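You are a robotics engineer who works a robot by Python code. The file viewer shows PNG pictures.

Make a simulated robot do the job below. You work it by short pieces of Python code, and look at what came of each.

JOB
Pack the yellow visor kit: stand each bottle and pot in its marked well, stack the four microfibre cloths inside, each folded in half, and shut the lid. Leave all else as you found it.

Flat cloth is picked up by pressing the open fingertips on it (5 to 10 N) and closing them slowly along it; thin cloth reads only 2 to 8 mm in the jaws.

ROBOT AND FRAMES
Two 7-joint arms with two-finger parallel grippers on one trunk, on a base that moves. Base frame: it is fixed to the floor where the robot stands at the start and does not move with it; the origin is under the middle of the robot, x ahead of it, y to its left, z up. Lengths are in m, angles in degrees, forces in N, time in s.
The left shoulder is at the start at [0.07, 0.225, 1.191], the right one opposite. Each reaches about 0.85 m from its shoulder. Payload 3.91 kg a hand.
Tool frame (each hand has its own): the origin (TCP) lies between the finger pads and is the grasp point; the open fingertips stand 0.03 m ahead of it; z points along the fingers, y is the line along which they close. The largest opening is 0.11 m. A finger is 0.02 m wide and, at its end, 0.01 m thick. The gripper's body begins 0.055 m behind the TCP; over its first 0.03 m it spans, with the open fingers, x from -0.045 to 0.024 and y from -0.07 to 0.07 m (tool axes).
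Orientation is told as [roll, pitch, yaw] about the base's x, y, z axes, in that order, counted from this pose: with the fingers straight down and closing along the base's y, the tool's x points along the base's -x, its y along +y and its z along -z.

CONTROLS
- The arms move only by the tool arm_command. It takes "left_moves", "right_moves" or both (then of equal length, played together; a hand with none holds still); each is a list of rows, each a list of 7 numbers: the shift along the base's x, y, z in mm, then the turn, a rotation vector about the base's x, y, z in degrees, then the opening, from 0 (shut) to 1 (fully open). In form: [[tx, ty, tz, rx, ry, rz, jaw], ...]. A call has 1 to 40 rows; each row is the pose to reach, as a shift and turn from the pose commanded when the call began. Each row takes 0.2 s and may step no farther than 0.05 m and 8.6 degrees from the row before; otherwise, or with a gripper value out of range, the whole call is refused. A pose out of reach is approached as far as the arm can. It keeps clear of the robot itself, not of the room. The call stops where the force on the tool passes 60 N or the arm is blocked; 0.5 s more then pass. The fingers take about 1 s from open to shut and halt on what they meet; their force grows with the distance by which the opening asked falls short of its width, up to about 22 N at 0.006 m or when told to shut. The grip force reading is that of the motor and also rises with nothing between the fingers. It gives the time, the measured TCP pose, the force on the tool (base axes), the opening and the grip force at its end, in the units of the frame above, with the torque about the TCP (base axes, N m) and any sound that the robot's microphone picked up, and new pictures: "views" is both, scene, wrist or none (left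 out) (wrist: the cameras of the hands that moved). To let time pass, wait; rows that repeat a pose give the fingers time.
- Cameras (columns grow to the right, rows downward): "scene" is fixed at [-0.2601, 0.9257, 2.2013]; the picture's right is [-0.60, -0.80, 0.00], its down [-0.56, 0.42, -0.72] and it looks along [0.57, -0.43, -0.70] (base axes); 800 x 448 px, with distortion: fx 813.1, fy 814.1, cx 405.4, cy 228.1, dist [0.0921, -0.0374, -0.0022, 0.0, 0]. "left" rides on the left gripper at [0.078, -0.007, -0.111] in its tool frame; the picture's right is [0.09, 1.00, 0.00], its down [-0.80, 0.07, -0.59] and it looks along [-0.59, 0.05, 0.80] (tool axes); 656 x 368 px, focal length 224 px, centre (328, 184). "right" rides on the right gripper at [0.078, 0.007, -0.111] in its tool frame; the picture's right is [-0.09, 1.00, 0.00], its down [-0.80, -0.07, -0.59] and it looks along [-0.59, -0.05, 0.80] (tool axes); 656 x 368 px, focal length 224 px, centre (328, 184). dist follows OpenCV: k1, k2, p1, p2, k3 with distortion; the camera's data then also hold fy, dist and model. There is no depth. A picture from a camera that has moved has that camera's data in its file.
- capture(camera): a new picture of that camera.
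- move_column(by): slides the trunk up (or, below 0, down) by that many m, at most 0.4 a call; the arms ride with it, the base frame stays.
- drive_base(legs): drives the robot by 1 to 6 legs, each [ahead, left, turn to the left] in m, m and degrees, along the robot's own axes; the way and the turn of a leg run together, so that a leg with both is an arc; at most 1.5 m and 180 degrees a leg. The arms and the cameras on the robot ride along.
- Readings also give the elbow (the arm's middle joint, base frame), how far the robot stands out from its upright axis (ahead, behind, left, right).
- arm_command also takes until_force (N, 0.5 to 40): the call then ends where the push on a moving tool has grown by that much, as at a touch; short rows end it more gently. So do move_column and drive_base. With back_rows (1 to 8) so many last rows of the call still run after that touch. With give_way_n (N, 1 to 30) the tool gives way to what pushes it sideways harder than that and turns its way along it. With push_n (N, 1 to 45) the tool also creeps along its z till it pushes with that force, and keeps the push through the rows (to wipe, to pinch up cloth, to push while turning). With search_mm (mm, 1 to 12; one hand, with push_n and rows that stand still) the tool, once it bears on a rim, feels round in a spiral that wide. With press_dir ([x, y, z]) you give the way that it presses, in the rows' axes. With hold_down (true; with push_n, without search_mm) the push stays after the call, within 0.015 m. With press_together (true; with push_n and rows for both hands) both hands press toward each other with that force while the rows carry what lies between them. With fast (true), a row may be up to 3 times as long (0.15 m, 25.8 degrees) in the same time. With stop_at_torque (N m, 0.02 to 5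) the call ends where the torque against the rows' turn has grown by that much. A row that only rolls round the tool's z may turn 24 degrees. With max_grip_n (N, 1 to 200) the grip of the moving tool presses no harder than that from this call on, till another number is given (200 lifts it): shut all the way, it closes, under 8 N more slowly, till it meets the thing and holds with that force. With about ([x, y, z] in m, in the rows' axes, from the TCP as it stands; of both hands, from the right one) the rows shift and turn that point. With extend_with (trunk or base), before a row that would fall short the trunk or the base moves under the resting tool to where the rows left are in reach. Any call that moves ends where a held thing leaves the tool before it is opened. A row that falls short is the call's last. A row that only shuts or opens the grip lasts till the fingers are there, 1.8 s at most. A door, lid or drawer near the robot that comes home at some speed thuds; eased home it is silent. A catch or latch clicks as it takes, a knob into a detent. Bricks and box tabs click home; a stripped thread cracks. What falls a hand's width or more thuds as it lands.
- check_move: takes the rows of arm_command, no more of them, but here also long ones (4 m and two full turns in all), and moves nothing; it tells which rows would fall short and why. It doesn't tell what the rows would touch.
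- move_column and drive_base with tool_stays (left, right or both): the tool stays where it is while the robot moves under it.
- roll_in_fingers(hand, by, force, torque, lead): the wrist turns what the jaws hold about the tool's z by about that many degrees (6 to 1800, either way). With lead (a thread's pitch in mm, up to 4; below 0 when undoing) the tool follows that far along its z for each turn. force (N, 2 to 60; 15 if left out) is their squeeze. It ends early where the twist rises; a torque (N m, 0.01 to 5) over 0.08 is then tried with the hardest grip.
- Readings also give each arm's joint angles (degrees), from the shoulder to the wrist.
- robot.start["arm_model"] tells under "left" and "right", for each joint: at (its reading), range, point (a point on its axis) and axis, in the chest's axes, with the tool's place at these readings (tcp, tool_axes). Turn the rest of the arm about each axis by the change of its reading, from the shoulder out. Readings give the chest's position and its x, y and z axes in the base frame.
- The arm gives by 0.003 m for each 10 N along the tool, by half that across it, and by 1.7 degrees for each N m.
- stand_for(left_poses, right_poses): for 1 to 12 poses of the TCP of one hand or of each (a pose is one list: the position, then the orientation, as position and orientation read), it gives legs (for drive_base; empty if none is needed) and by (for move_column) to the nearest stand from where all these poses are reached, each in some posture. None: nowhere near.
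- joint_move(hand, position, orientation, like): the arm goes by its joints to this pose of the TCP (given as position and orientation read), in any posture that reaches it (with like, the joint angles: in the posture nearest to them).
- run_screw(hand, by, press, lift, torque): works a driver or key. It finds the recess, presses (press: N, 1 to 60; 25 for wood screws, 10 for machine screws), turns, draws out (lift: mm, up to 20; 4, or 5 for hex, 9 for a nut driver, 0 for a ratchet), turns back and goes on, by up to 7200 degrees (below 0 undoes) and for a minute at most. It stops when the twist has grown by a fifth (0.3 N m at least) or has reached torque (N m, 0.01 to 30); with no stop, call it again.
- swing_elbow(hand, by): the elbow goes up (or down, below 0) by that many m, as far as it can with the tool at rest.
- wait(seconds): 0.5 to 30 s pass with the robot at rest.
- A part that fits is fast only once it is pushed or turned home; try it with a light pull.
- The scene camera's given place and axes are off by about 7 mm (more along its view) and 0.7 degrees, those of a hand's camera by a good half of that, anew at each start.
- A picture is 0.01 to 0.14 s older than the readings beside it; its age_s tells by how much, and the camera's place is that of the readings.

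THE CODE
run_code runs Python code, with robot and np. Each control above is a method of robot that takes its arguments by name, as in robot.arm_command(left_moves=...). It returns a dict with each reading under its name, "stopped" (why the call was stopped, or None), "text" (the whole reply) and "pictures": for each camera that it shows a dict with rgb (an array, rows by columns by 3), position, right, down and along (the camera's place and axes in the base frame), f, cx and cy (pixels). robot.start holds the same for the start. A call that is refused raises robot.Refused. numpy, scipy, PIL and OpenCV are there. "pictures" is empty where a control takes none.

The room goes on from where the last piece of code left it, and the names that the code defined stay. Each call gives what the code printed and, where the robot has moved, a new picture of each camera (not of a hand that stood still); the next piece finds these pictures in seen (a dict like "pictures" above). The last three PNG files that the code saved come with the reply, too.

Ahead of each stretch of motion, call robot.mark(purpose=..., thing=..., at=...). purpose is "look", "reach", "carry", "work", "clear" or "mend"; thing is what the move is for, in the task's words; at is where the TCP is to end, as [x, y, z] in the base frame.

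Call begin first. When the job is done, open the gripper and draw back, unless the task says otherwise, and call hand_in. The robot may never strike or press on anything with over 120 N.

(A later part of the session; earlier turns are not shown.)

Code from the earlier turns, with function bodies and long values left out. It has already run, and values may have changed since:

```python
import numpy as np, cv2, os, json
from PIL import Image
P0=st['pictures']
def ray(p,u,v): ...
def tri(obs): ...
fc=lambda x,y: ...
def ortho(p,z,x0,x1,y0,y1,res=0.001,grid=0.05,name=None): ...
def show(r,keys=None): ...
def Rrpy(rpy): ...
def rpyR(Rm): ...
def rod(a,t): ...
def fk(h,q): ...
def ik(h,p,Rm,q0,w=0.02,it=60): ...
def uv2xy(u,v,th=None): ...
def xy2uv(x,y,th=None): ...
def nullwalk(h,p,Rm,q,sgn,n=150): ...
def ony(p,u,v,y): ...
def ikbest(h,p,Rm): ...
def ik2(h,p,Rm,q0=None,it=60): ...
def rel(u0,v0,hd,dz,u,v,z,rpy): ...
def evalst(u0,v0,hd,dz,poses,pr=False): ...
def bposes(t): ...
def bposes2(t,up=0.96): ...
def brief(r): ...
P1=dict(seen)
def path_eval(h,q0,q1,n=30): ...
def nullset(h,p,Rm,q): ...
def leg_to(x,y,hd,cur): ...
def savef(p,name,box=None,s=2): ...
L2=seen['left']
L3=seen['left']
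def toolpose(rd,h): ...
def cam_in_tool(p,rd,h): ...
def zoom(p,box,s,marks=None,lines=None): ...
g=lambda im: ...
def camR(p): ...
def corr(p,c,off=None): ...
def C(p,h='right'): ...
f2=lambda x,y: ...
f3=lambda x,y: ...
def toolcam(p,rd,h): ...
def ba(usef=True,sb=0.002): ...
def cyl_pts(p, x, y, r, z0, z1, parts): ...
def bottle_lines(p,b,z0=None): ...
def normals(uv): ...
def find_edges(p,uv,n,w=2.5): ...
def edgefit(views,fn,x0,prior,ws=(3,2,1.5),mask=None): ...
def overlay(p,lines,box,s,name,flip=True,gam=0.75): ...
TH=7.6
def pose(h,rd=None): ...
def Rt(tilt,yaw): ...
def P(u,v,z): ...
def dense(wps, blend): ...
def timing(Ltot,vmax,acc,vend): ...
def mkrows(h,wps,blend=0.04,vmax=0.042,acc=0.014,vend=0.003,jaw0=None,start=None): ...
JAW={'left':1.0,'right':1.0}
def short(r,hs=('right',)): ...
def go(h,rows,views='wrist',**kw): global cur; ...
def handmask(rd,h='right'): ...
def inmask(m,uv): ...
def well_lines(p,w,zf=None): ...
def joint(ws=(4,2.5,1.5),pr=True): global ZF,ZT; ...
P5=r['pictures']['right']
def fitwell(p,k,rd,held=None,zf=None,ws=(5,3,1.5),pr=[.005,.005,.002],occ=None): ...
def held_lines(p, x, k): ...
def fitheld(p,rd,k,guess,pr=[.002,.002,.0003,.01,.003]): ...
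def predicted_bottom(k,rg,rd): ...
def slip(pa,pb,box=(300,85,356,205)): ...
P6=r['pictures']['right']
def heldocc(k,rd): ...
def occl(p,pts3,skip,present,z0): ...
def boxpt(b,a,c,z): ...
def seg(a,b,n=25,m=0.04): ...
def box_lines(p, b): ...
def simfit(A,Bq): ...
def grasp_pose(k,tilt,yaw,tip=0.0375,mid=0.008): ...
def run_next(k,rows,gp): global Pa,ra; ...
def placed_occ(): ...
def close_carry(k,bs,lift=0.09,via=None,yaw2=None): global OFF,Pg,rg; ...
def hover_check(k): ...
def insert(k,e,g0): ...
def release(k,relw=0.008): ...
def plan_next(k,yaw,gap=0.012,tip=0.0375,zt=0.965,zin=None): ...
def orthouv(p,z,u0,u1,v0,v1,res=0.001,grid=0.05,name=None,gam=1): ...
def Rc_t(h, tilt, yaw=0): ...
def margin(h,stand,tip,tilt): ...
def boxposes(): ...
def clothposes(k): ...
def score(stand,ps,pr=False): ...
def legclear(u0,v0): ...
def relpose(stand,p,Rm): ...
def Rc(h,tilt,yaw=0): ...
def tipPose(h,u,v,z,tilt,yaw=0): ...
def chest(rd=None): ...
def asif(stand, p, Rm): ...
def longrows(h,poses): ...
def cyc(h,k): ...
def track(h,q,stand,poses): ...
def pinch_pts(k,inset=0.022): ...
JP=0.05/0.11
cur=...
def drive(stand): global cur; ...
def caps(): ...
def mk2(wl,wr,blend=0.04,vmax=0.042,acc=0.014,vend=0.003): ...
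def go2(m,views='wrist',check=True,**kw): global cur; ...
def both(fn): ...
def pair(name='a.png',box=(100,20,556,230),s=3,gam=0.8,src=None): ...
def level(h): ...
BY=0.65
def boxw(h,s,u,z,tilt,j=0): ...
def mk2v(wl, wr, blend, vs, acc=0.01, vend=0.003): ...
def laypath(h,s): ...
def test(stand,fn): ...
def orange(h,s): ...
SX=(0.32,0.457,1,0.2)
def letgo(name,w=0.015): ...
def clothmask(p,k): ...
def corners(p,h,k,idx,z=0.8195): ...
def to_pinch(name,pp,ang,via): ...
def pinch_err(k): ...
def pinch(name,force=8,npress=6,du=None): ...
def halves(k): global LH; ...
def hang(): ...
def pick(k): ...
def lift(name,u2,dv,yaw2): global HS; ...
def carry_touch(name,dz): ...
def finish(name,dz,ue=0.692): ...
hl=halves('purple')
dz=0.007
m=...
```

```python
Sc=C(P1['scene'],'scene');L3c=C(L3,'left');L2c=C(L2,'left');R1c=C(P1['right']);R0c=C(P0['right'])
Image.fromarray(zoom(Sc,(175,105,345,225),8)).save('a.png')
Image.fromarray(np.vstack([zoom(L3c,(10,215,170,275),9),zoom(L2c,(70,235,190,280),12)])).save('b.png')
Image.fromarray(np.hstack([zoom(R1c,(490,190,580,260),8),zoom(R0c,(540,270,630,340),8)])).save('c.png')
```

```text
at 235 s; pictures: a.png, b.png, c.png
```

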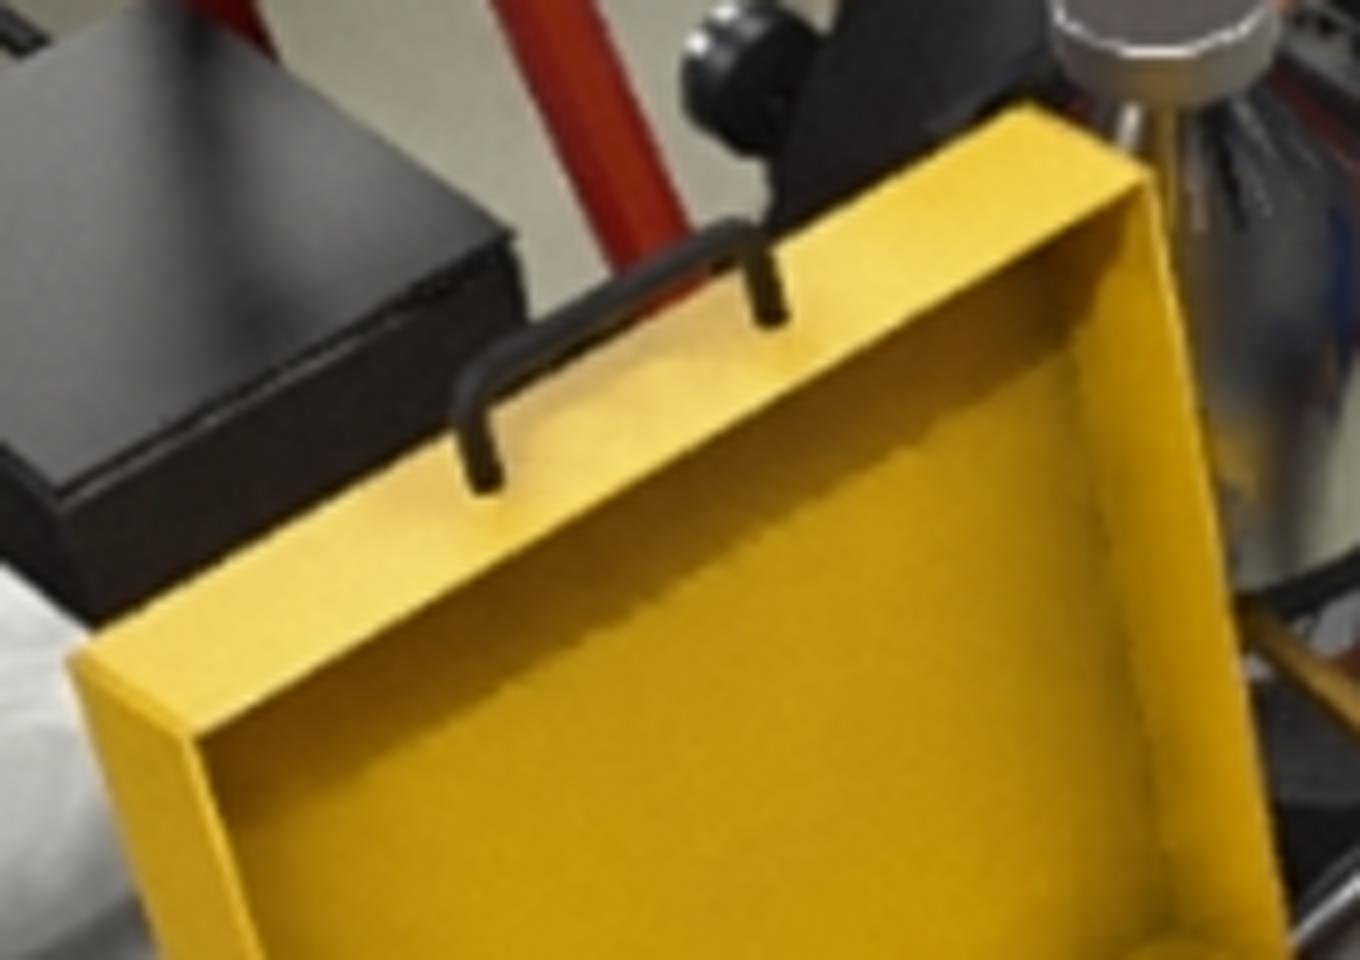

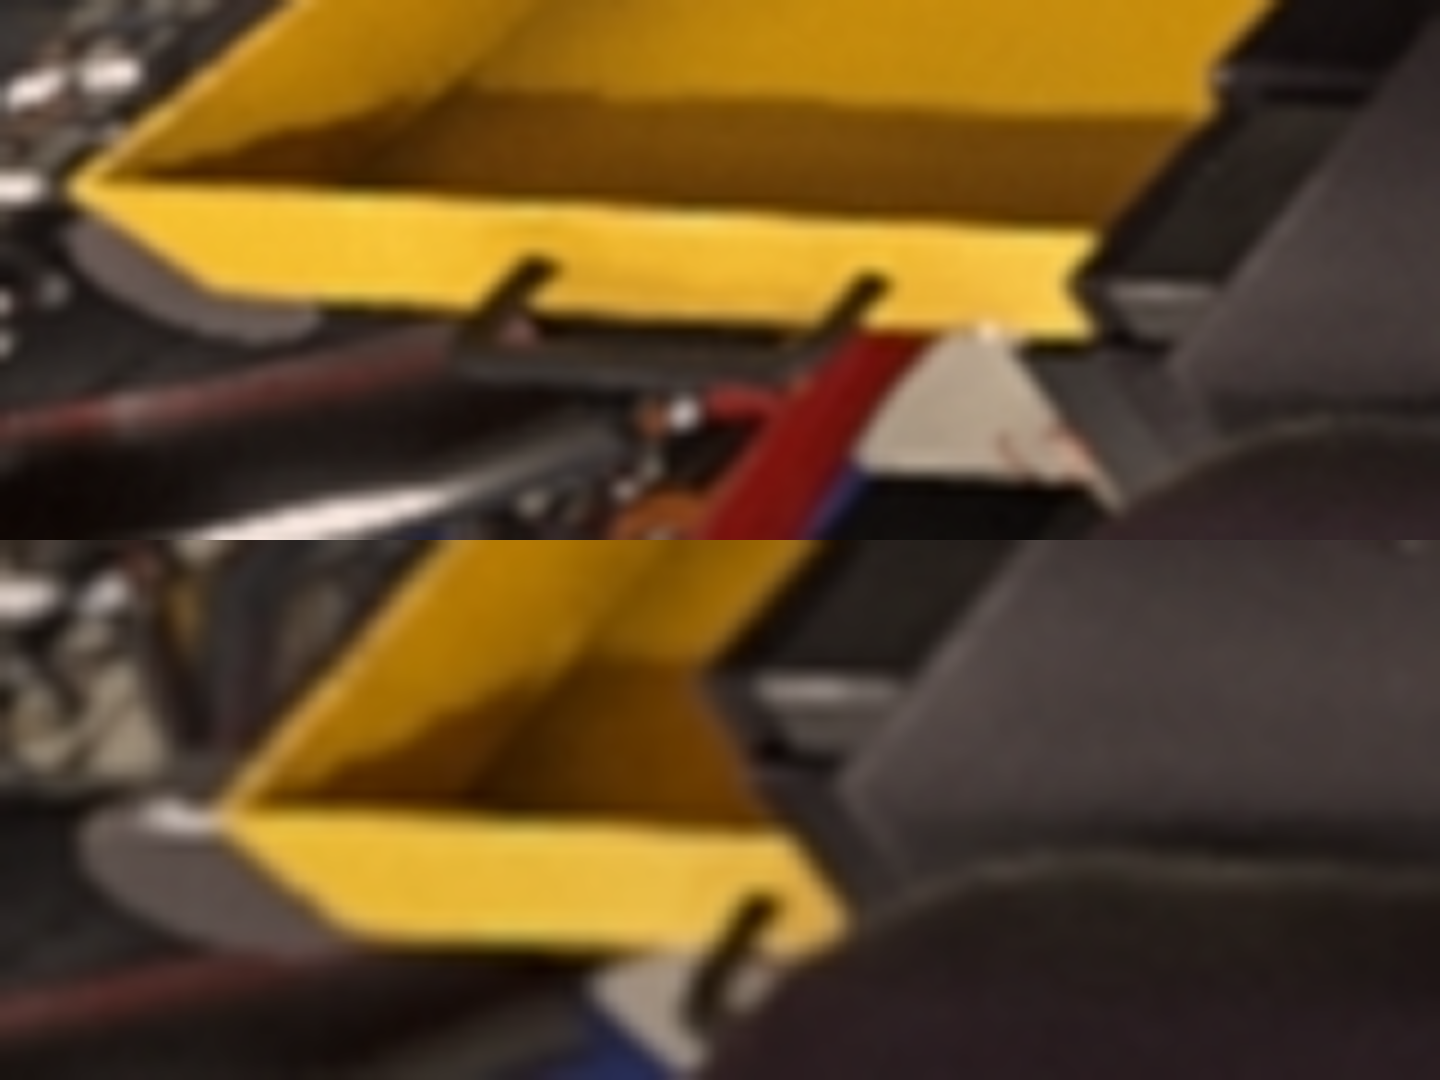

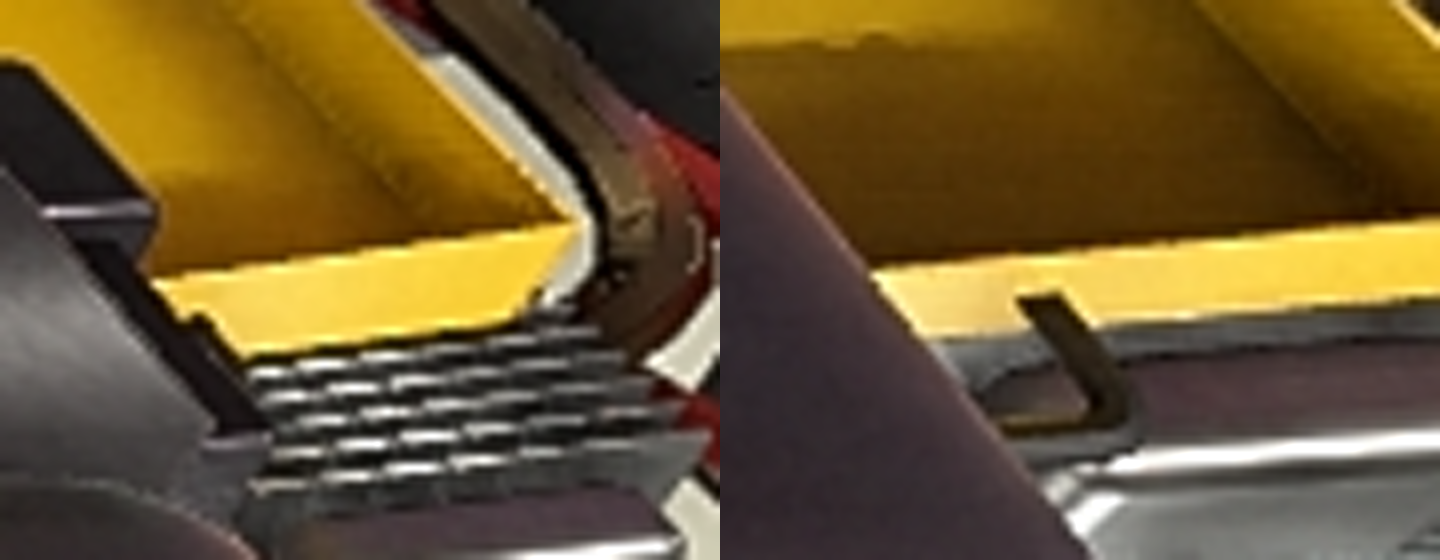

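```python
zs=lambda x,y:(Sc,175+(x+.5)/8-.5,105+(y+.5)/8-.5)
z3=lambda x,y:(L3c,10+(x+.5)/9-.5,215+(y+.5)/9-.5)
z2=lambda x,y:(L2c,70+(x+.5)/12-.5,235+(y-540+.5)/12-.5)
zr1=lambda x,y:(R1c,490+(x+.5)/8-.5,190+(y+.5)/8-.5)
zr0=lambda x,y:(R0c,540+(x-720+.5)/8-.5,270+(y+.5)/8-.5)
uvz=lambda X:np.round(np.r_[xy2uv(*X[:2]),X[2]],4)
LP={}
for k,o in {'rim TL':[zs(187,738),zr1(588,222),(R0c,400+1003.5/4-.5,1186.5/4-.5)],'top TL':[zs(66,657),zr1(523,316)],'rim TR':[zs(1148,175),z3(66,187),z2(218,818)],'top TR':[zs(1024,103),z3(208,291),z2(347,936)],
 'post L':[zs(488,485),z3(873,281),zr0(1040,300)],'post R':[zs(772,319),z3(543,265),z2(765,903)]}.items():
    X,e=tri(o);LP[k]=X;print(k,uvz(X),e)
def onv(p,u,v,vv):
    o,d=ray(p,u,v);n=np.r_[uv2xy(0,1),0];return o+d*(vv-o@n)/(d@n)
# bar: two viewing planes
def plane(a,b):
    o,d1=ray(*a);_,d2=ray(*b);n=np.cross(d1,d2);n/=np.linalg.norm(n);return n,n@o
pl=[plane(zs(520,358),zs(700,253)),plane(z3(520,358),z3(750,374)),plane(zr0(1010,442),zr0(1080,438))]
A=np.array([p_[0] for p_ in pl]+[np.r_[uv2xy(0,1),0]]);b_=np.array([p_[1] for p_ in pl]+[0.28])
print('bar',uvz(np.linalg.lstsq(A,b_,rcond=None)[0]),A@np.linalg.lstsq(A,b_,rcond=None)[0]-b_)
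# hinge pin from two close views
v5=C(P5);v6=C(P6)
f5=lambda x,y:(v5,(1599-x+.5)/4-.5,(879-y+.5)/4-.5);f6=lambda x,y:(v6,(1599-x+.5)/4-.5,(879-y+.5)/4-.5)
for k,o in {'pin R inner':[f5(1052,361),f6(1266,385),(Sc,235+725/9,225+183/9)],'pin R outer':[f5(1210,367),f6(1485,391),(Sc,235+843/9,225+110/9)],'pin L inner':[f5(463,341),f6(476,354),(Sc,235+210/9,225+546/9)]}.items():
    X,e=tri(o);print(k,uvz(X),e)
```

```text
rim TL [0.9615 0.417  1.1438] [1.9, 2.6, 1.6]
top TL [1.0092 0.4189 1.1408] [1.8, 1.8]
rim TR [0.9675 0.1135 1.1433] [0.6, 0.6, 1.1]
top TR [1.0172 0.1142 1.1402] [0.7, 1.2, 1.6]
post L [0.988  0.3106 1.1429] [1.3, 0.5, 1.5]
post R [0.9938 0.2178 1.1404] [0.6, 0.3, 0.8]
bar [0.9968 0.28   1.1681] [-0.0003 -0.0006  0.0003 -0.    ]
pin R inner [0.9377 0.1788 0.8555] [0.4, 0.1, 0.4]
pin R outer [0.9334 0.1428 0.8595] [0.2, 0.6, 0.8]
pin L inner [0.9316 0.3463 0.8587] [0.6, 0.6, 1.0]
at 235 s; pictures: none, as the robot has not moved
```

```python
HG=np.array([0.9335,0.858]);BAR=np.array([0.997,1.168]);VBAR=0.264;A0=96.2
def barpose(a,tilt,e=0.010,back=0.0,bar=None):
    # right-hand pose holding the bar with the lid at angle a; the tips reach e past the bar
    d=(BAR if bar is None else bar)-HG;t=np.radians(A0-a);du=d[0]*np.cos(t)-d[1]*np.sin(t);dz_=d[0]*np.sin(t)+d[1]*np.cos(t)
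    X=P(HG[0],VBAR,HG[1]+dz_)+np.r_[uv2xy(du,0,TH+BY),0];Rm=Rc('right',tilt,BY)
    return X-Rm[:,2]*(0.03-e+back),Rm
print(uvz(barpose(0,45,0.03)[0]),uvz(barpose(A0,45,0.03)[0]))
for t0_,t1_ in((35,35),(45,45),(45,55),(55,55),(55,40),(65,45)):
    ps=[tipPose('right',0.76,0.22,1.08,t0_*0.7),tipPose('right',0.88,0.255,1.21,t0_),barpose(A0,t0_,back=0.05),barpose(A0,t0_)]+[barpose(a,t1_+(t0_-t1_)*a/A0) for a in np.linspace(A0,0,9)[1:]]+[barpose(0,t1_,back=0.04)]
    print(t0_,t1_,robot.check_move(right_moves=longrows('right',ps))['text'][:220])
```

```text
[0.6185 0.2604 0.8876] [0.997  0.2647 1.168 ]
35 35 right hand would fall short: row 10 (row 10: joint 4 at its end (1 is at the shoulder); short by 0.045 m and 0.0 degrees; another posture of the arm reaches the last pose; with extend_with the robot looks for a place fro
45 45 right hand would fall short: row 8, 9, 10, 11, 12, 13 (row 8: joint 4 at its end (1 is at the shoulder); short by 0.003 m and 0.0 degrees; another posture of the arm reaches the last pose; with extend_with the robot look
45 55 right hand would fall short: row 8, 9, 10, 11 (row 8: joint 4 at its end (1 is at the shoulder); short by 0.017 m and 0.0 degrees; another posture of the arm reaches the last pose; with extend_with the robot looks for a 
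55 55 right hand would fall short: row 8, 9, 10 (row 8: joint 4 at its end (1 is at the shoulder); short by 0.033 m and 0.0 degrees; another posture of the arm reaches the last pose; with extend_with the robot looks for a plac
55 40 right hand would fall short: row 8, 9, 10, 11, 12 (row 8: joint 4 at its end (1 is at the shoulder); short by 0.011 m and 0.0 degrees; another posture of the arm reaches the last pose; with extend_with the robot looks fo
65 45 right hand would fall short: row 8, 9 (row 8: joint 4 at its end (1 is at the shoulder); short by 0.032 m and 1.0 degrees; another posture of the arm reaches the last pose; with extend_with the robot looks for a place fr
at 235 s; pictures: scene
```

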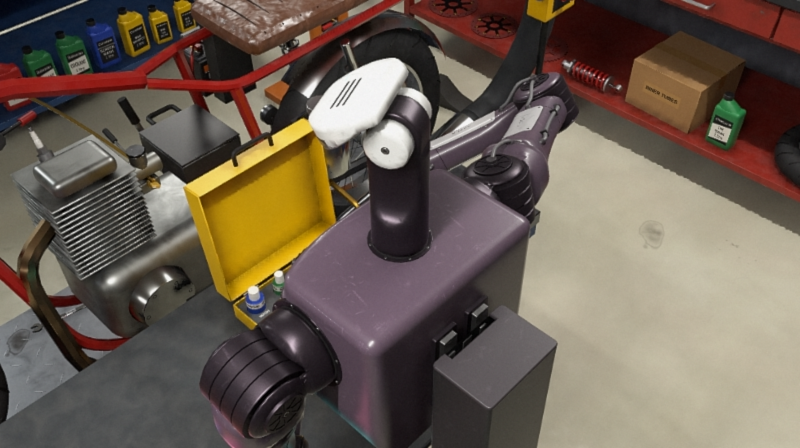

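```python
def lidposes(t0_,t1_): return [tipPose('right',0.74,0.22,1.08,t0_*0.7),tipPose('right',0.88,0.255,1.21,t0_),barpose(A0,t0_,back=0.05),barpose(A0,t0_)]+[barpose(a,t1_+(t0_-t1_)*a/A0) for a in np.linspace(A0,0,9)[1:]]+[barpose(0,t1_,back=0.04)]
for u0 in(0.26,0.23,0.20):
    for t0_,t1_ in((40,40),(45,45),(45,55),(55,50)):
        print(u0,t0_,t1_,robot.check_move(right_moves=longrows('right',[asif((u0,0.457,1),*q_) for q_ in lidposes(t0_,t1_)]))['text'][:150])
```

```text
0.26 40 40 every row is in reach
0.26 45 45 every row is in reach
0.26 45 55 every row is in reach
0.26 55 50 every row is in reach
0.23 40 40 every row is in reach
0.23 45 45 every row is in reach
0.23 45 55 every row is in reach
0.23 55 50 every row is in reach
0.2 40 40 every row is in reach
0.2 45 45 every row is in reach
0.2 45 55 every row is in reach
0.2 55 50 every row is in reach
at 235 s; pictures: scene
```

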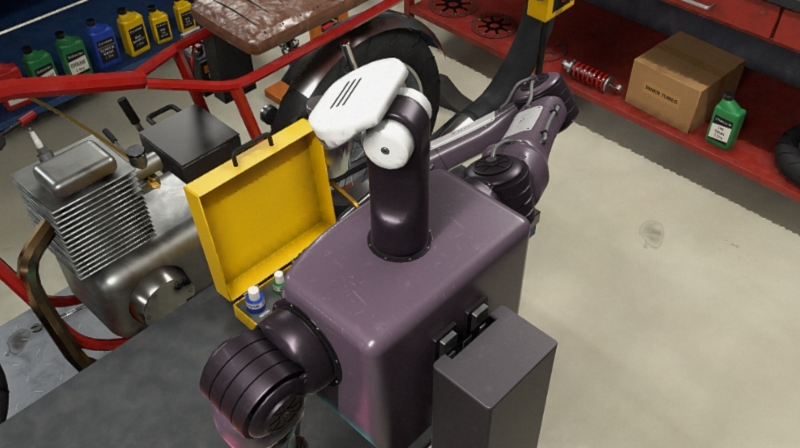

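```python
JH=0.026/0.11
robot.mark(purpose='reach',thing='lid handle',at=barpose(A0,45)[0].tolist())
drive((0.235,0.457,1,0.2))
wr=[(*tipPose('right',0.72,0.215,1.07,28),0.35),(*tipPose('right',0.885,0.26,1.225,45,BY),JH),(*barpose(A0,45,back=0.04),JH)]
wl=[(*tipPose('left',0.58,0.55,0.93,5),JP),(*tipPose('left',0.565,0.66,0.94,5),JP),(*tipPose('left',0.56,0.68,0.94,5),JP)]
m=mk2v(wl,wr,[0.08,0.05],[0.044,0.044,0.028],acc=0.012)
r=go2(m)
def handle_lines(bar,hv=0.0465):
    d=np.array([np.sin(np.radians(A0-90)),np.cos(np.radians(A0-90))]);f=lambda u,dv,z:P(u,VBAR,z)+np.r_[uv2xy(0,dv,TH+BY),0]
    a,b=bar,bar-0.027*d;o=[np.array([f(b[0],-hv,b[1]),f(a[0],-hv,a[1]),f(a[0],hv,a[1]),f(b[0],hv,b[1])])]
    o.append(np.array([LP[k] for k in('rim TL','top TL','top TR','rim TR','rim TL')]));return o
vr=C(r['pictures']['right']);overlay(vr,handle_lines(BAR),(180,20,480,230),5,'a.png');
```

```text
leg [-0.086  0.001 -0.2  ]
left uvz [0.5989 0.3745 0.9501] [6.3, 0.4, -82.6] w 0.0507 gf 0.0 F [-0.7, -0.4, -0.2] q [  7  -3 -49  94 -13 -97 -30]
right uvz [0.5982 0.1719 0.9505] [-6.0, -0.2, 97.6] w 0.0485 gf 0.0 F [0.4, -0.1, -1.5] q [  73   70 -108  116  -56  -24   42]
t 236.3 stopped: None chest [0.1753, 0.4817, 1.3888] []
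base uv [0.2375 0.4543] 0.783725822942495
16 every row is in reach
left uvz [0.5588 0.6804 0.9701] [4.7, 0.0, -82.6] w 0.0507 gf 0.1 F [0.1, 0.0, 0.0] q [-27  -7   6 128 -21 -96 -78]
right uvz [0.9561 0.2651 1.21  ] [-44.7, 0.0, 98.3] w 0.0264 gf 0.0 F [1.4, 0.2, -0.7] q [ 94  39 -93  80 -54 -25  34]
t 240.0 stopped: None chest [0.1782, 0.484, 1.389] []
at 240 s; pictures: scene, right, left, a.png
```

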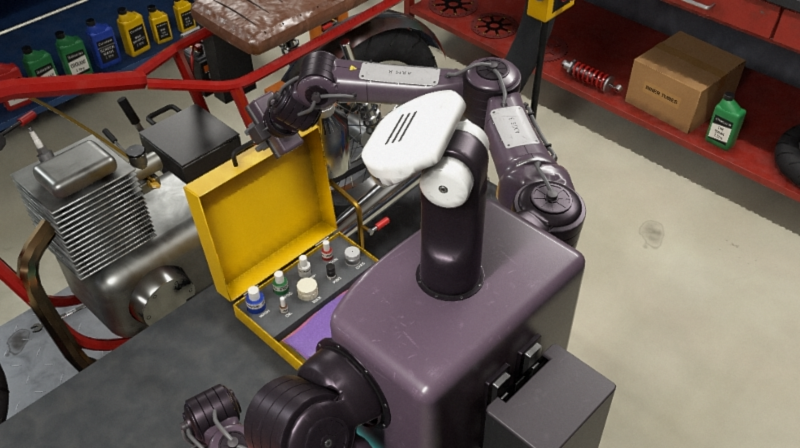

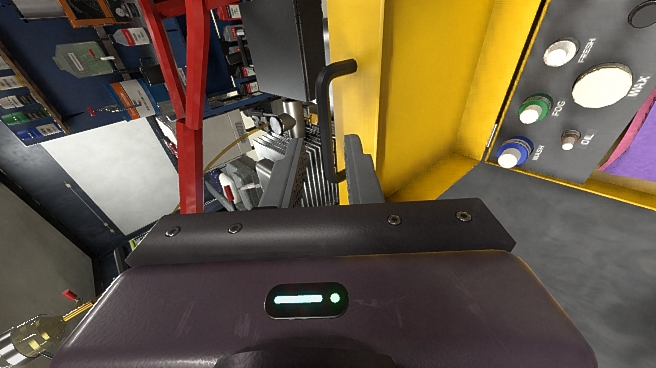

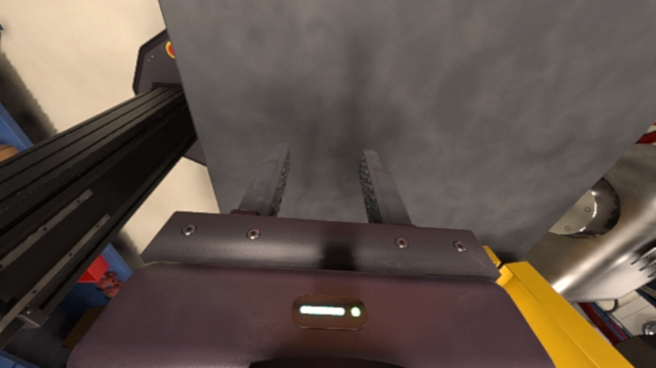

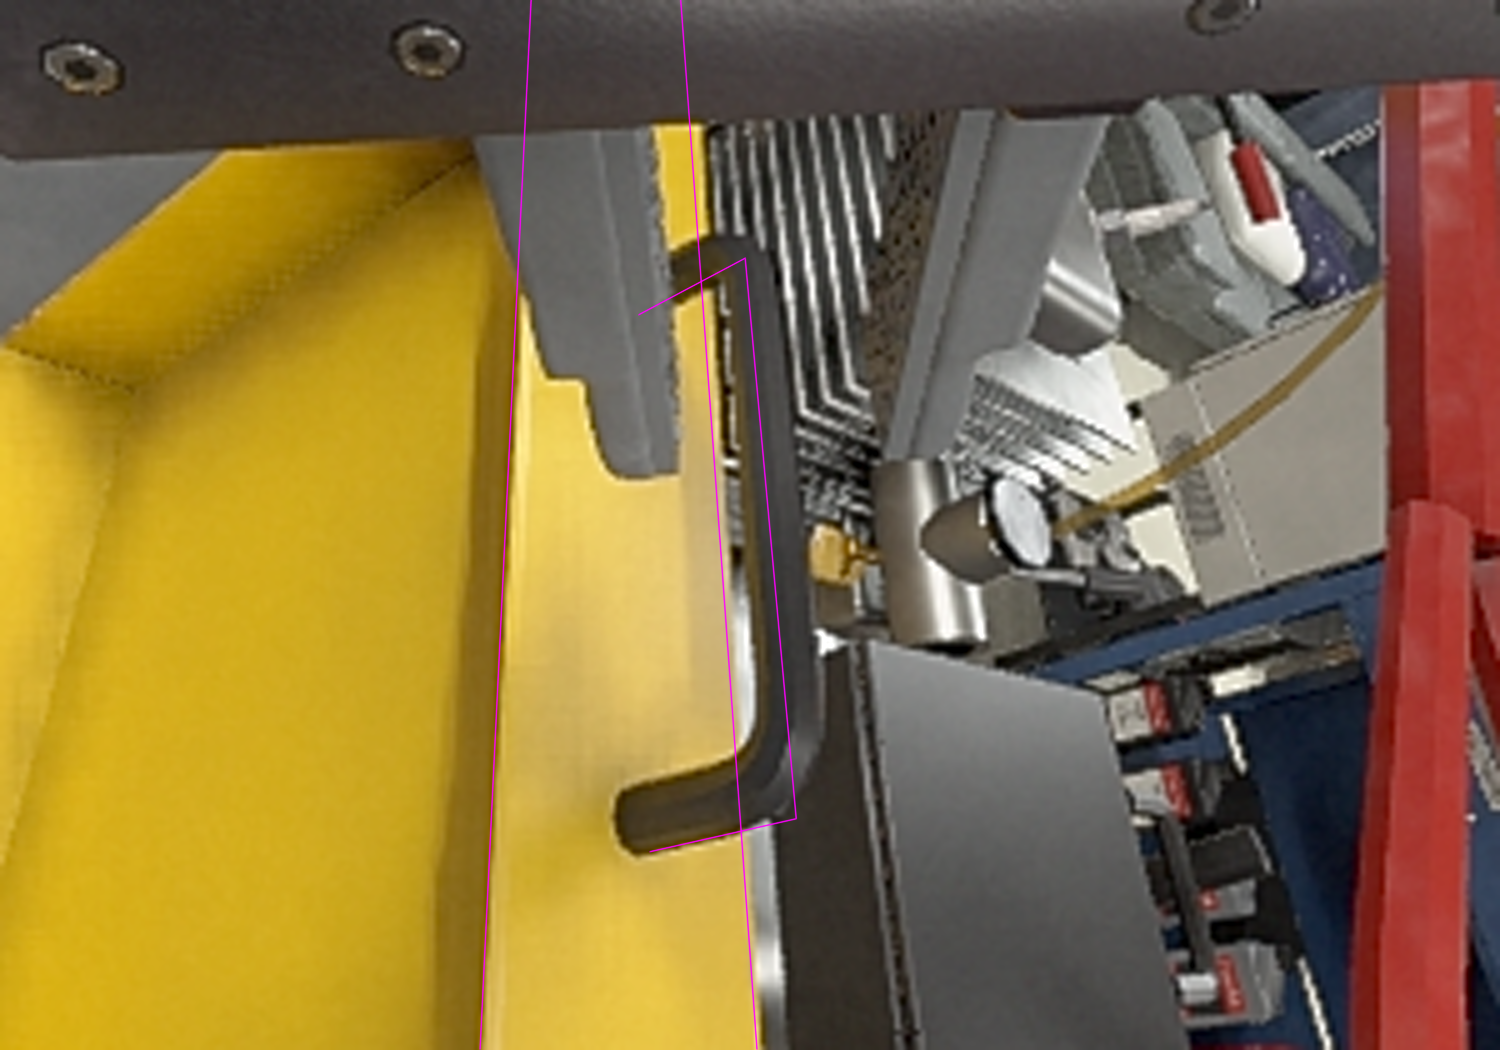

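```python
vA=vr;fA=lambda x,y:(vA,180+(1499-x+.5)/5-.5,20+(1049-y+.5)/5-.5)
pl4=pl+[plane(fA(757,330),fA(789,700))]
A=np.array([p_[0] for p_ in pl4]+[np.r_[uv2xy(0,1),0]]);b_=np.array([p_[1] for p_ in pl4]+[0.264]);wt=np.array([.5,.5,.5,2,1])
X=np.linalg.lstsq(A*wt[:,None],b_*wt,rcond=None)[0];print(uvz(X),A@X-b_)
BAR=np.array([uvz(X)[0],X[2]])
rows=mkrows('right',[(*barpose(A0,45,e=0.011),0.022/0.11)],vmax=0.016,acc=0.008)
r=go('right',rows);vB=C(r['pictures']['right']);overlay(vB,handle_lines(BAR),(220,40,440,220),6,'a.png');
```

```text
[0.9995 0.264  1.1667] [-0.0009 -0.0001  0.0001  0.0001 -0.    ]
right uvz [0.9862 0.2644 1.1801] [-45.2, -0.1, 98.3] w 0.0234 gf 0.0 F [0.9, -1.2, -0.7] q [ 91  35 -94  71 -48 -24  29]
t 241.8 stopped: None chest [0.1784, 0.4842, 1.389] []
at 242 s; pictures: scene, right, a.png
```

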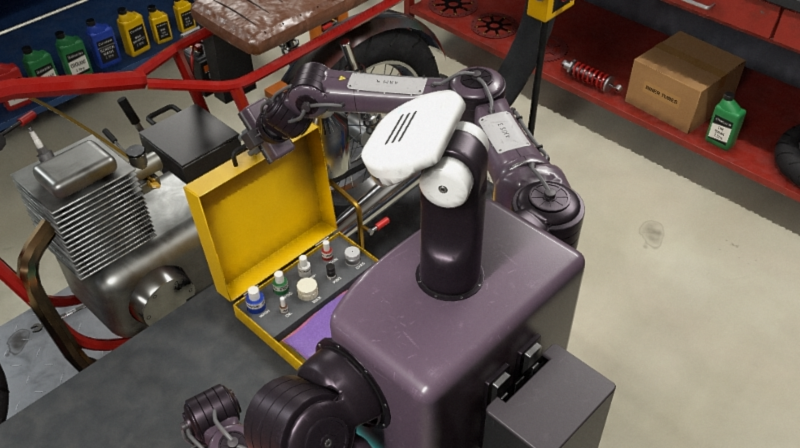

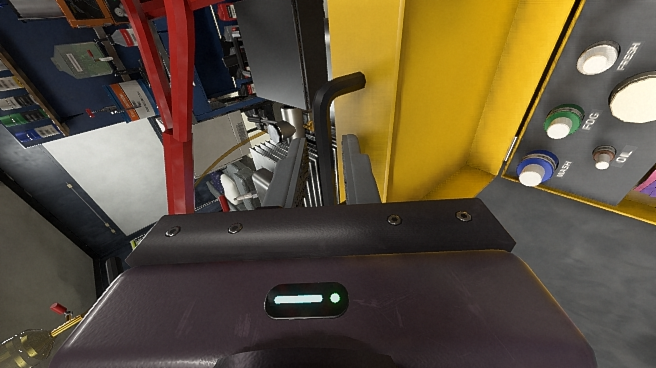

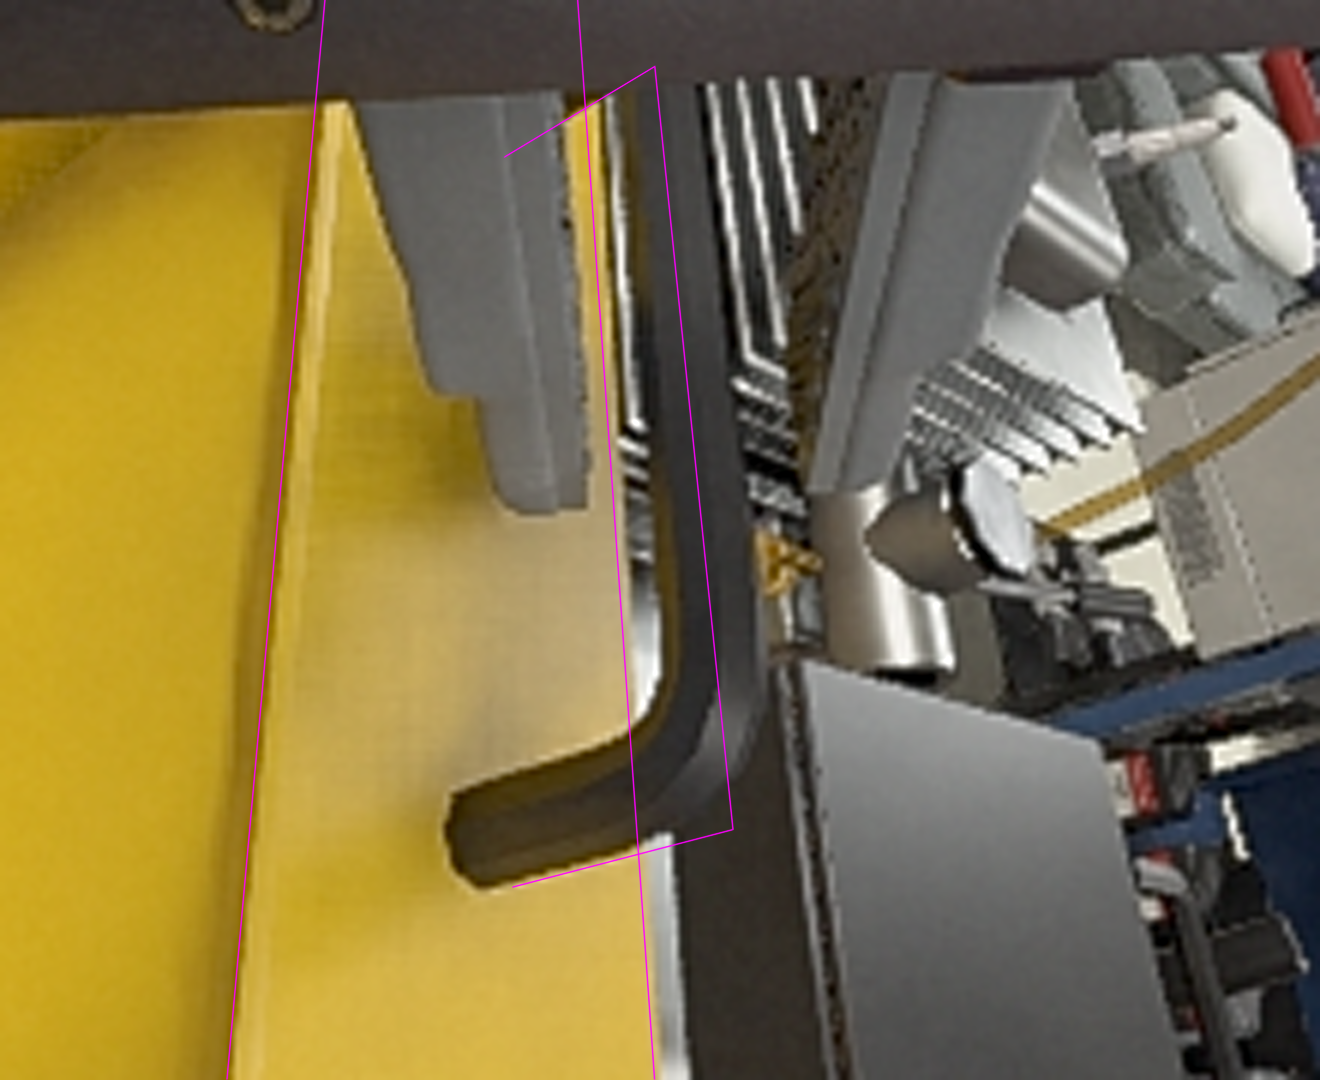

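```python
fB=lambda x,y:(vB,220+(1319-x+.5)/6-.5,40+(1079-y+.5)/6-.5)
Xb,e=tri([fA(640,821),fB(478,838),zs(772,319)]);print('post base',uvz(Xb),e)
Xc,e=tri([fA(772,776),fB(690,762)]);print('bend',uvz(Xc),e)
# post axis: plane through each view, on the post's v; bar plane from each view
vp=uvz(Xb)[1]
for f,pa,pb in((fA,[(660,817),(730,797)],[(757,330),(789,700)]),(fB,[(500,832),(620,795)],[(668,150),(712,640)])):
    p1,p2=plane(f(*pa[0]),f(*pa[1])),plane(f(*pb[0]),f(*pb[1]))
    X=np.linalg.solve(np.array([p1[0],p2[0],np.r_[uv2xy(0,1),0]]),[p1[1],p2[1],vp]);t,Rm=pose('right');print('bar end',uvz(X),'tool',Rm.T@(X-t))
```

```text
post base [0.9891 0.2203 1.1448] [0.5, 0.3, 0.2]
bend [0.9967 0.2232 1.1651] [0.1, 0.1]
bar end [0.9896 0.2203 1.1758] tool [0.0441 0.001  0.005 ]
bar end [0.9916 0.2203 1.1737] tool [0.0442 0.0011 0.0079]
at 242 s; pictures: none, as the robot has not moved
```

```python
BAR=np.array([0.9965,1.1695])
robot.mark(purpose='work',thing='lid',at=barpose(0,45,e=0.015)[0].tolist())
r=go('right',[[0,0,0,0,0,0,0.0]],max_grip_n=12,views='none')
assert 0.005<r['right_width']<0.013
JAW['right']=0.0
def arc_rows(a0,a1,vmax=0.028,acc=0.007,vend=0.003):
    Rr=np.linalg.norm(BAR-HG);L_=np.radians(abs(a0-a1))*Rr;p0=barpose(a0,45)[0]
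    return [[float(x) for x in np.r_[(barpose(a0+(a1-a0)*s/L_,45)[0]-p0)*1000,0,0,0,0]] for s in timing(L_,vmax,acc,vend)]
rows=arc_rows(A0,4.0);c=robot.check_move(right_moves=rows)['text'];print(len(rows),c);assert c.startswith('every')
r=go('right',rows);print(r['text'][-400:])
vC=C(r['pictures']['right']);overlay(vC,[],(150,0,500,220),4,'a.png');
```

```text
right uvz [0.9845 0.2641 1.1787] [-44.9, 0.2, 98.5] w 0.0091 gf 14.0 F [-1.7, -0.2, -1.3] q [ 91  35 -94  71 -48 -24  29]
t 243.2 stopped: None chest [0.1781, 0.4842, 1.389] []
23 every row is in reach
right uvz [0.6086 0.258  0.92  ] [-45.3, -0.3, 98.0] w 0.0091 gf 11.4 F [2.1, -3.7, -0.9] q [  46   58 -122  117   48  -53  -22]
t 248.1 stopped: None chest [0.1767, 0.4828, 1.389] []
[46.1, 57.8, -122.3, 116.8, 47.6, -53.3, -22.3]
right_elbow: [0.428, 0.047, 1.261]
right joints allow a turn about the tool's z of: [270.0, -160.0]
trunk travel left (down, up): [-0.884, 0.056]
robot x, y, heading: [0.174, 0.4833, 8.3]
stands out: [0.4, 0.26, 0.32, 0.55]
chest position: [0.1767, 0.4828, 1.389]
chest axes: [[0.9893, 0.1461, -0.002], [-0.1461, 0.9893, 0.0013], [0.0022, -0.001, 1.0]]
at 248 s; pictures: scene, right, a.png
```

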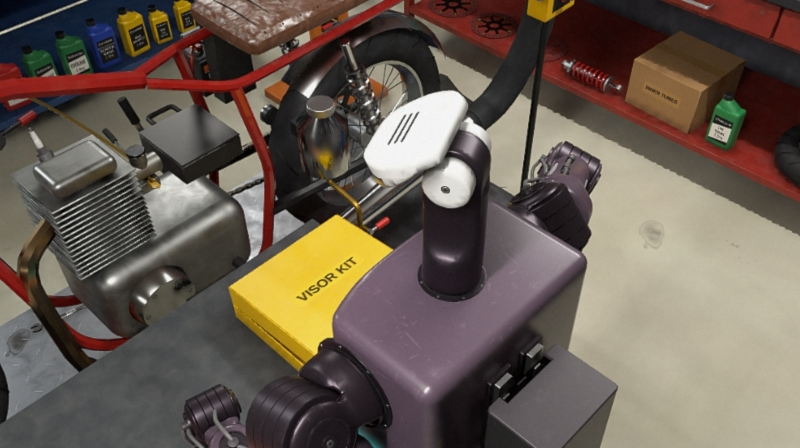

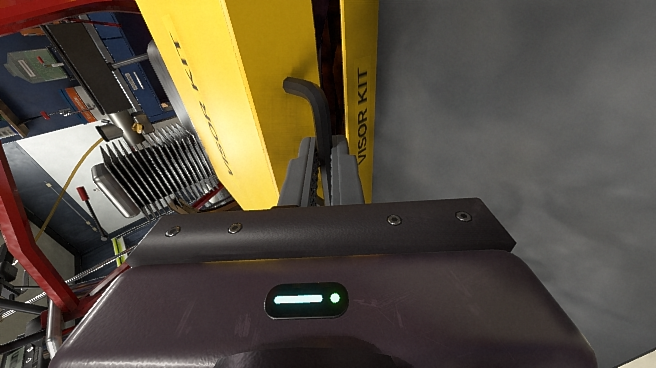

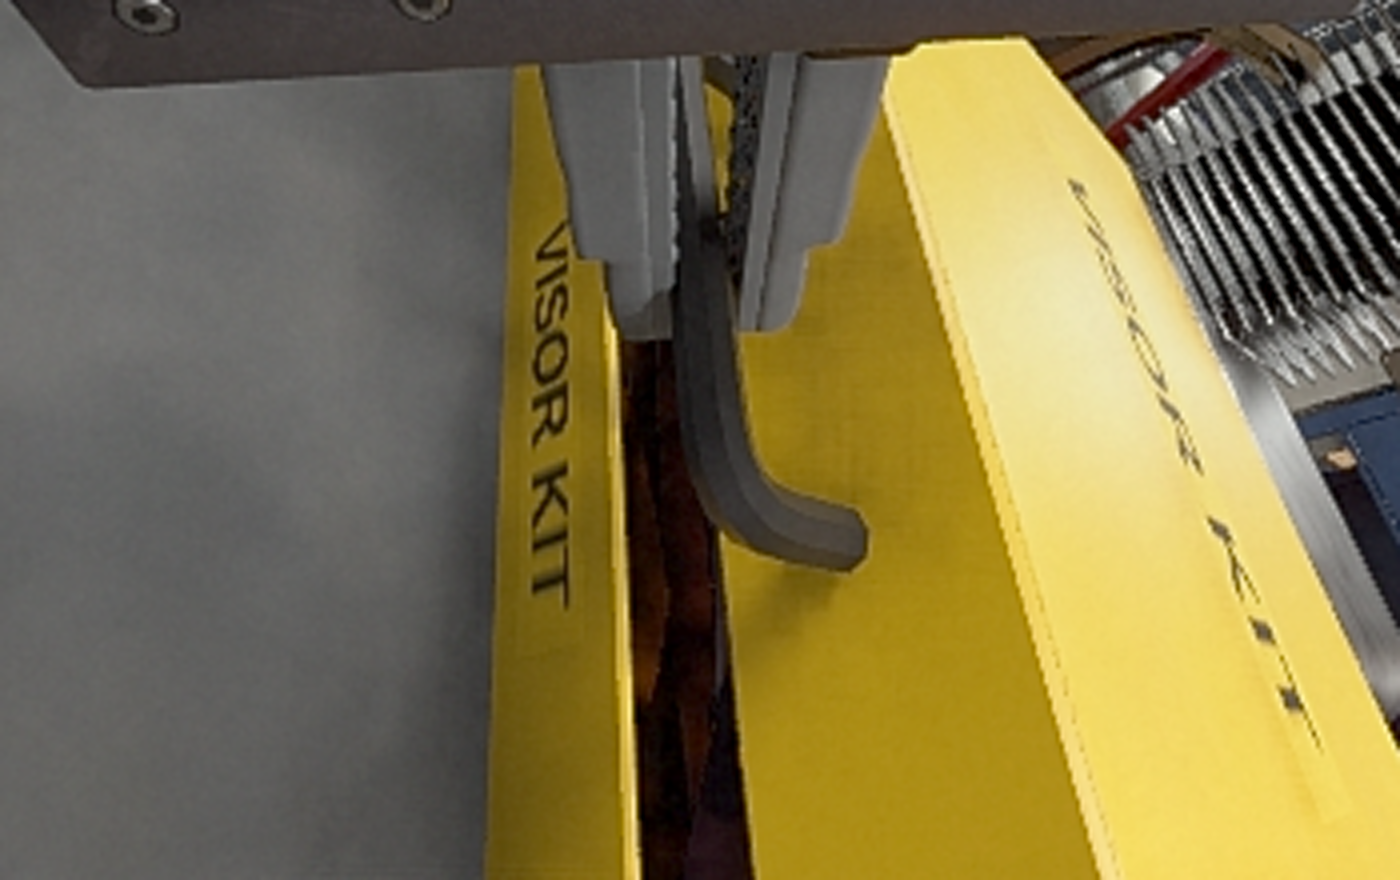

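```python
rows=arc_rows(4.0,-1.6,vmax=0.008,acc=0.008,vend=0.003)
r=go('right',rows,until_force=6);print(r['text'][-300:])
vC=C(r['pictures']['right']);overlay(vC,[],(150,0,500,220),4,'a.png');
```

```text
right uvz [0.6056 0.2581 0.8963] [-45.1, -0.2, 98.0] w 0.0091 gf 10.7 F [2.9, -2.3, -3.2] q [  44   55 -122  112   48  -52  -21]
t 250.0 stopped: stopped in row 5 (right hand): the force on the tool changed by as much as was asked; the commanded pose now lies on the row's line, as far along as the tool got chest [0.1772, 0.4829, 1.3888] ['heard: click']
position: [0.1772, 0.4829, 1.3888]
chest axes: [[0.9892, 0.1462, -0.0024], [-0.1462, 0.9893, 0.0013], [0.0026, -0.0009, 1.0]]
heard: click
stopped in row 5 (right hand): the force on the tool changed by as much as was asked; the commanded pose now lies on the row's line, as far along as the tool got
at 250 s; pictures: scene, right, a.png
```

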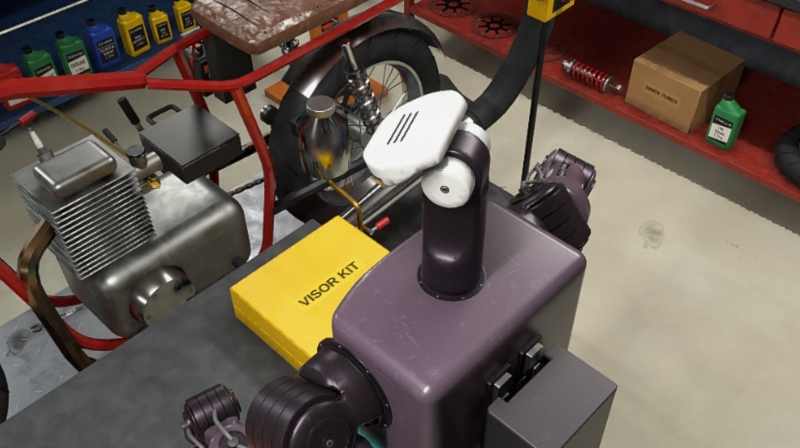

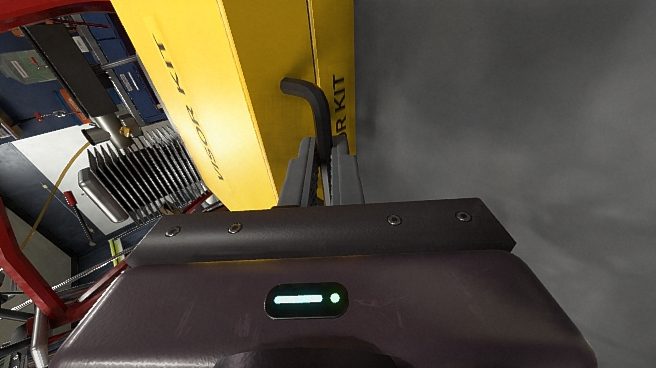

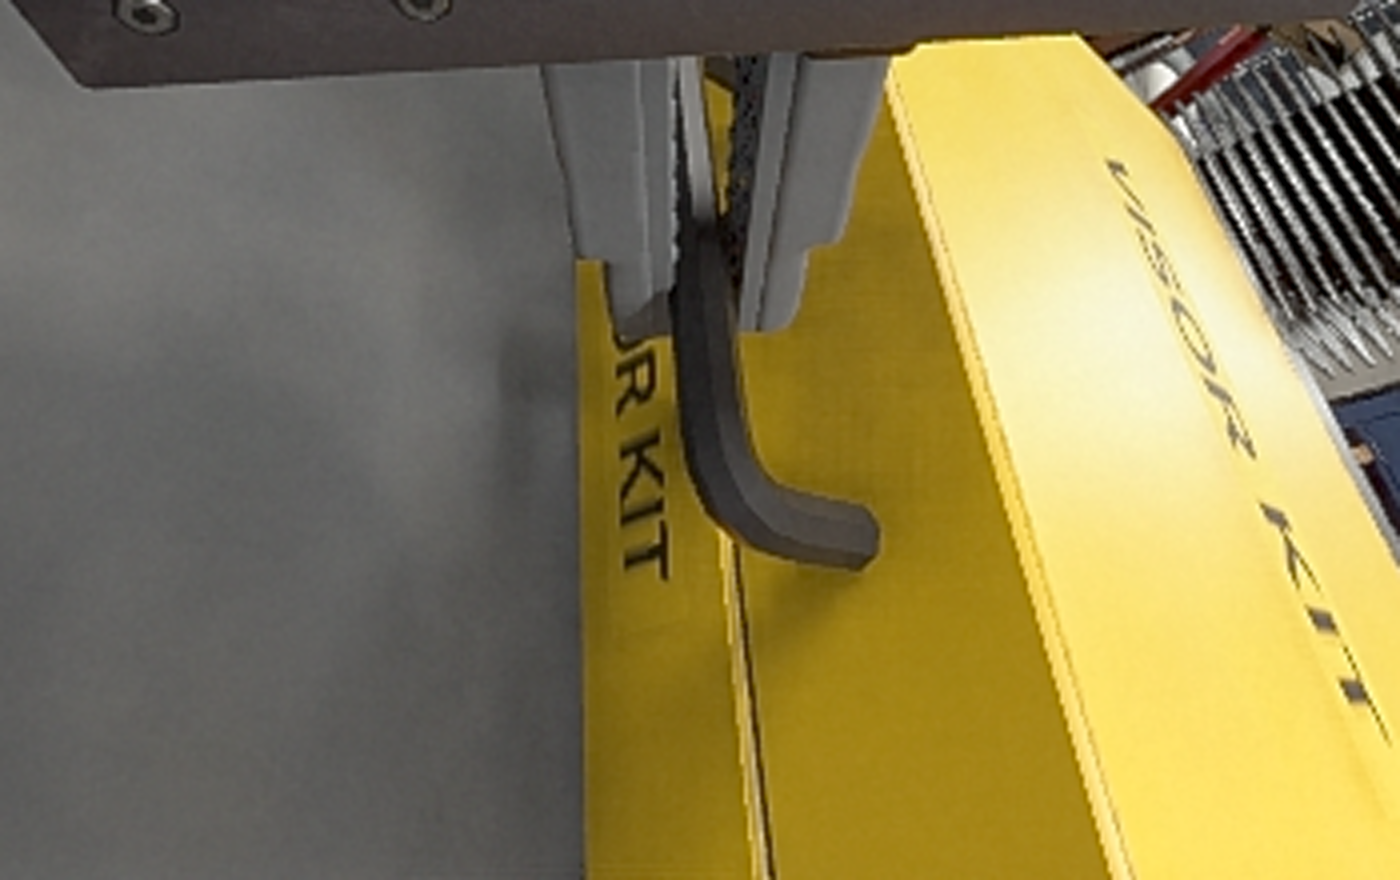

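```python
t,Rm=pose('right');j=0.015/0.11
end=tipPose('right',0.545,0.235,0.955,25)
robot.mark(purpose='clear',thing='lid',at=end[0].tolist())
rows=mkrows('right',[(t-0.03*Rm[:,2],Rm,j),(end[0],end[1],0.8)],blend=0.01,vmax=0.025,acc=0.009,jaw0=j)
rows=[[0,0,0,0,0,0,j]]+rows
c=robot.check_move(right_moves=rows)['text'];print(c);assert c.startswith('every')
r=go('right',rows,views='both',max_grip_n=200)
vC=C(robot.capture(camera='right')['pictures']['right']);overlay(vC,[],(60,0,420,220),4,'a.png')
sc=robot.capture(camera='scene')['pictures']['scene']
Image.fromarray(np.hstack([zoom(sc,(215,205,395,385),4),zoom(P1['scene'],(215,205,395,385),4)])).save('b.png')
```

```text
every row is in reach
right uvz [0.5326 0.236  0.982 ] [-25.1, 0.0, 97.8] w 0.0885 gf 0.1 F [1.7, -0.9, -0.8] q [  50   79 -104  139  -22  -57   22]
t 253.3 stopped: None chest [0.1762, 0.4831, 1.389] []
at 253 s; pictures: scene, right, a.png, b.png
```

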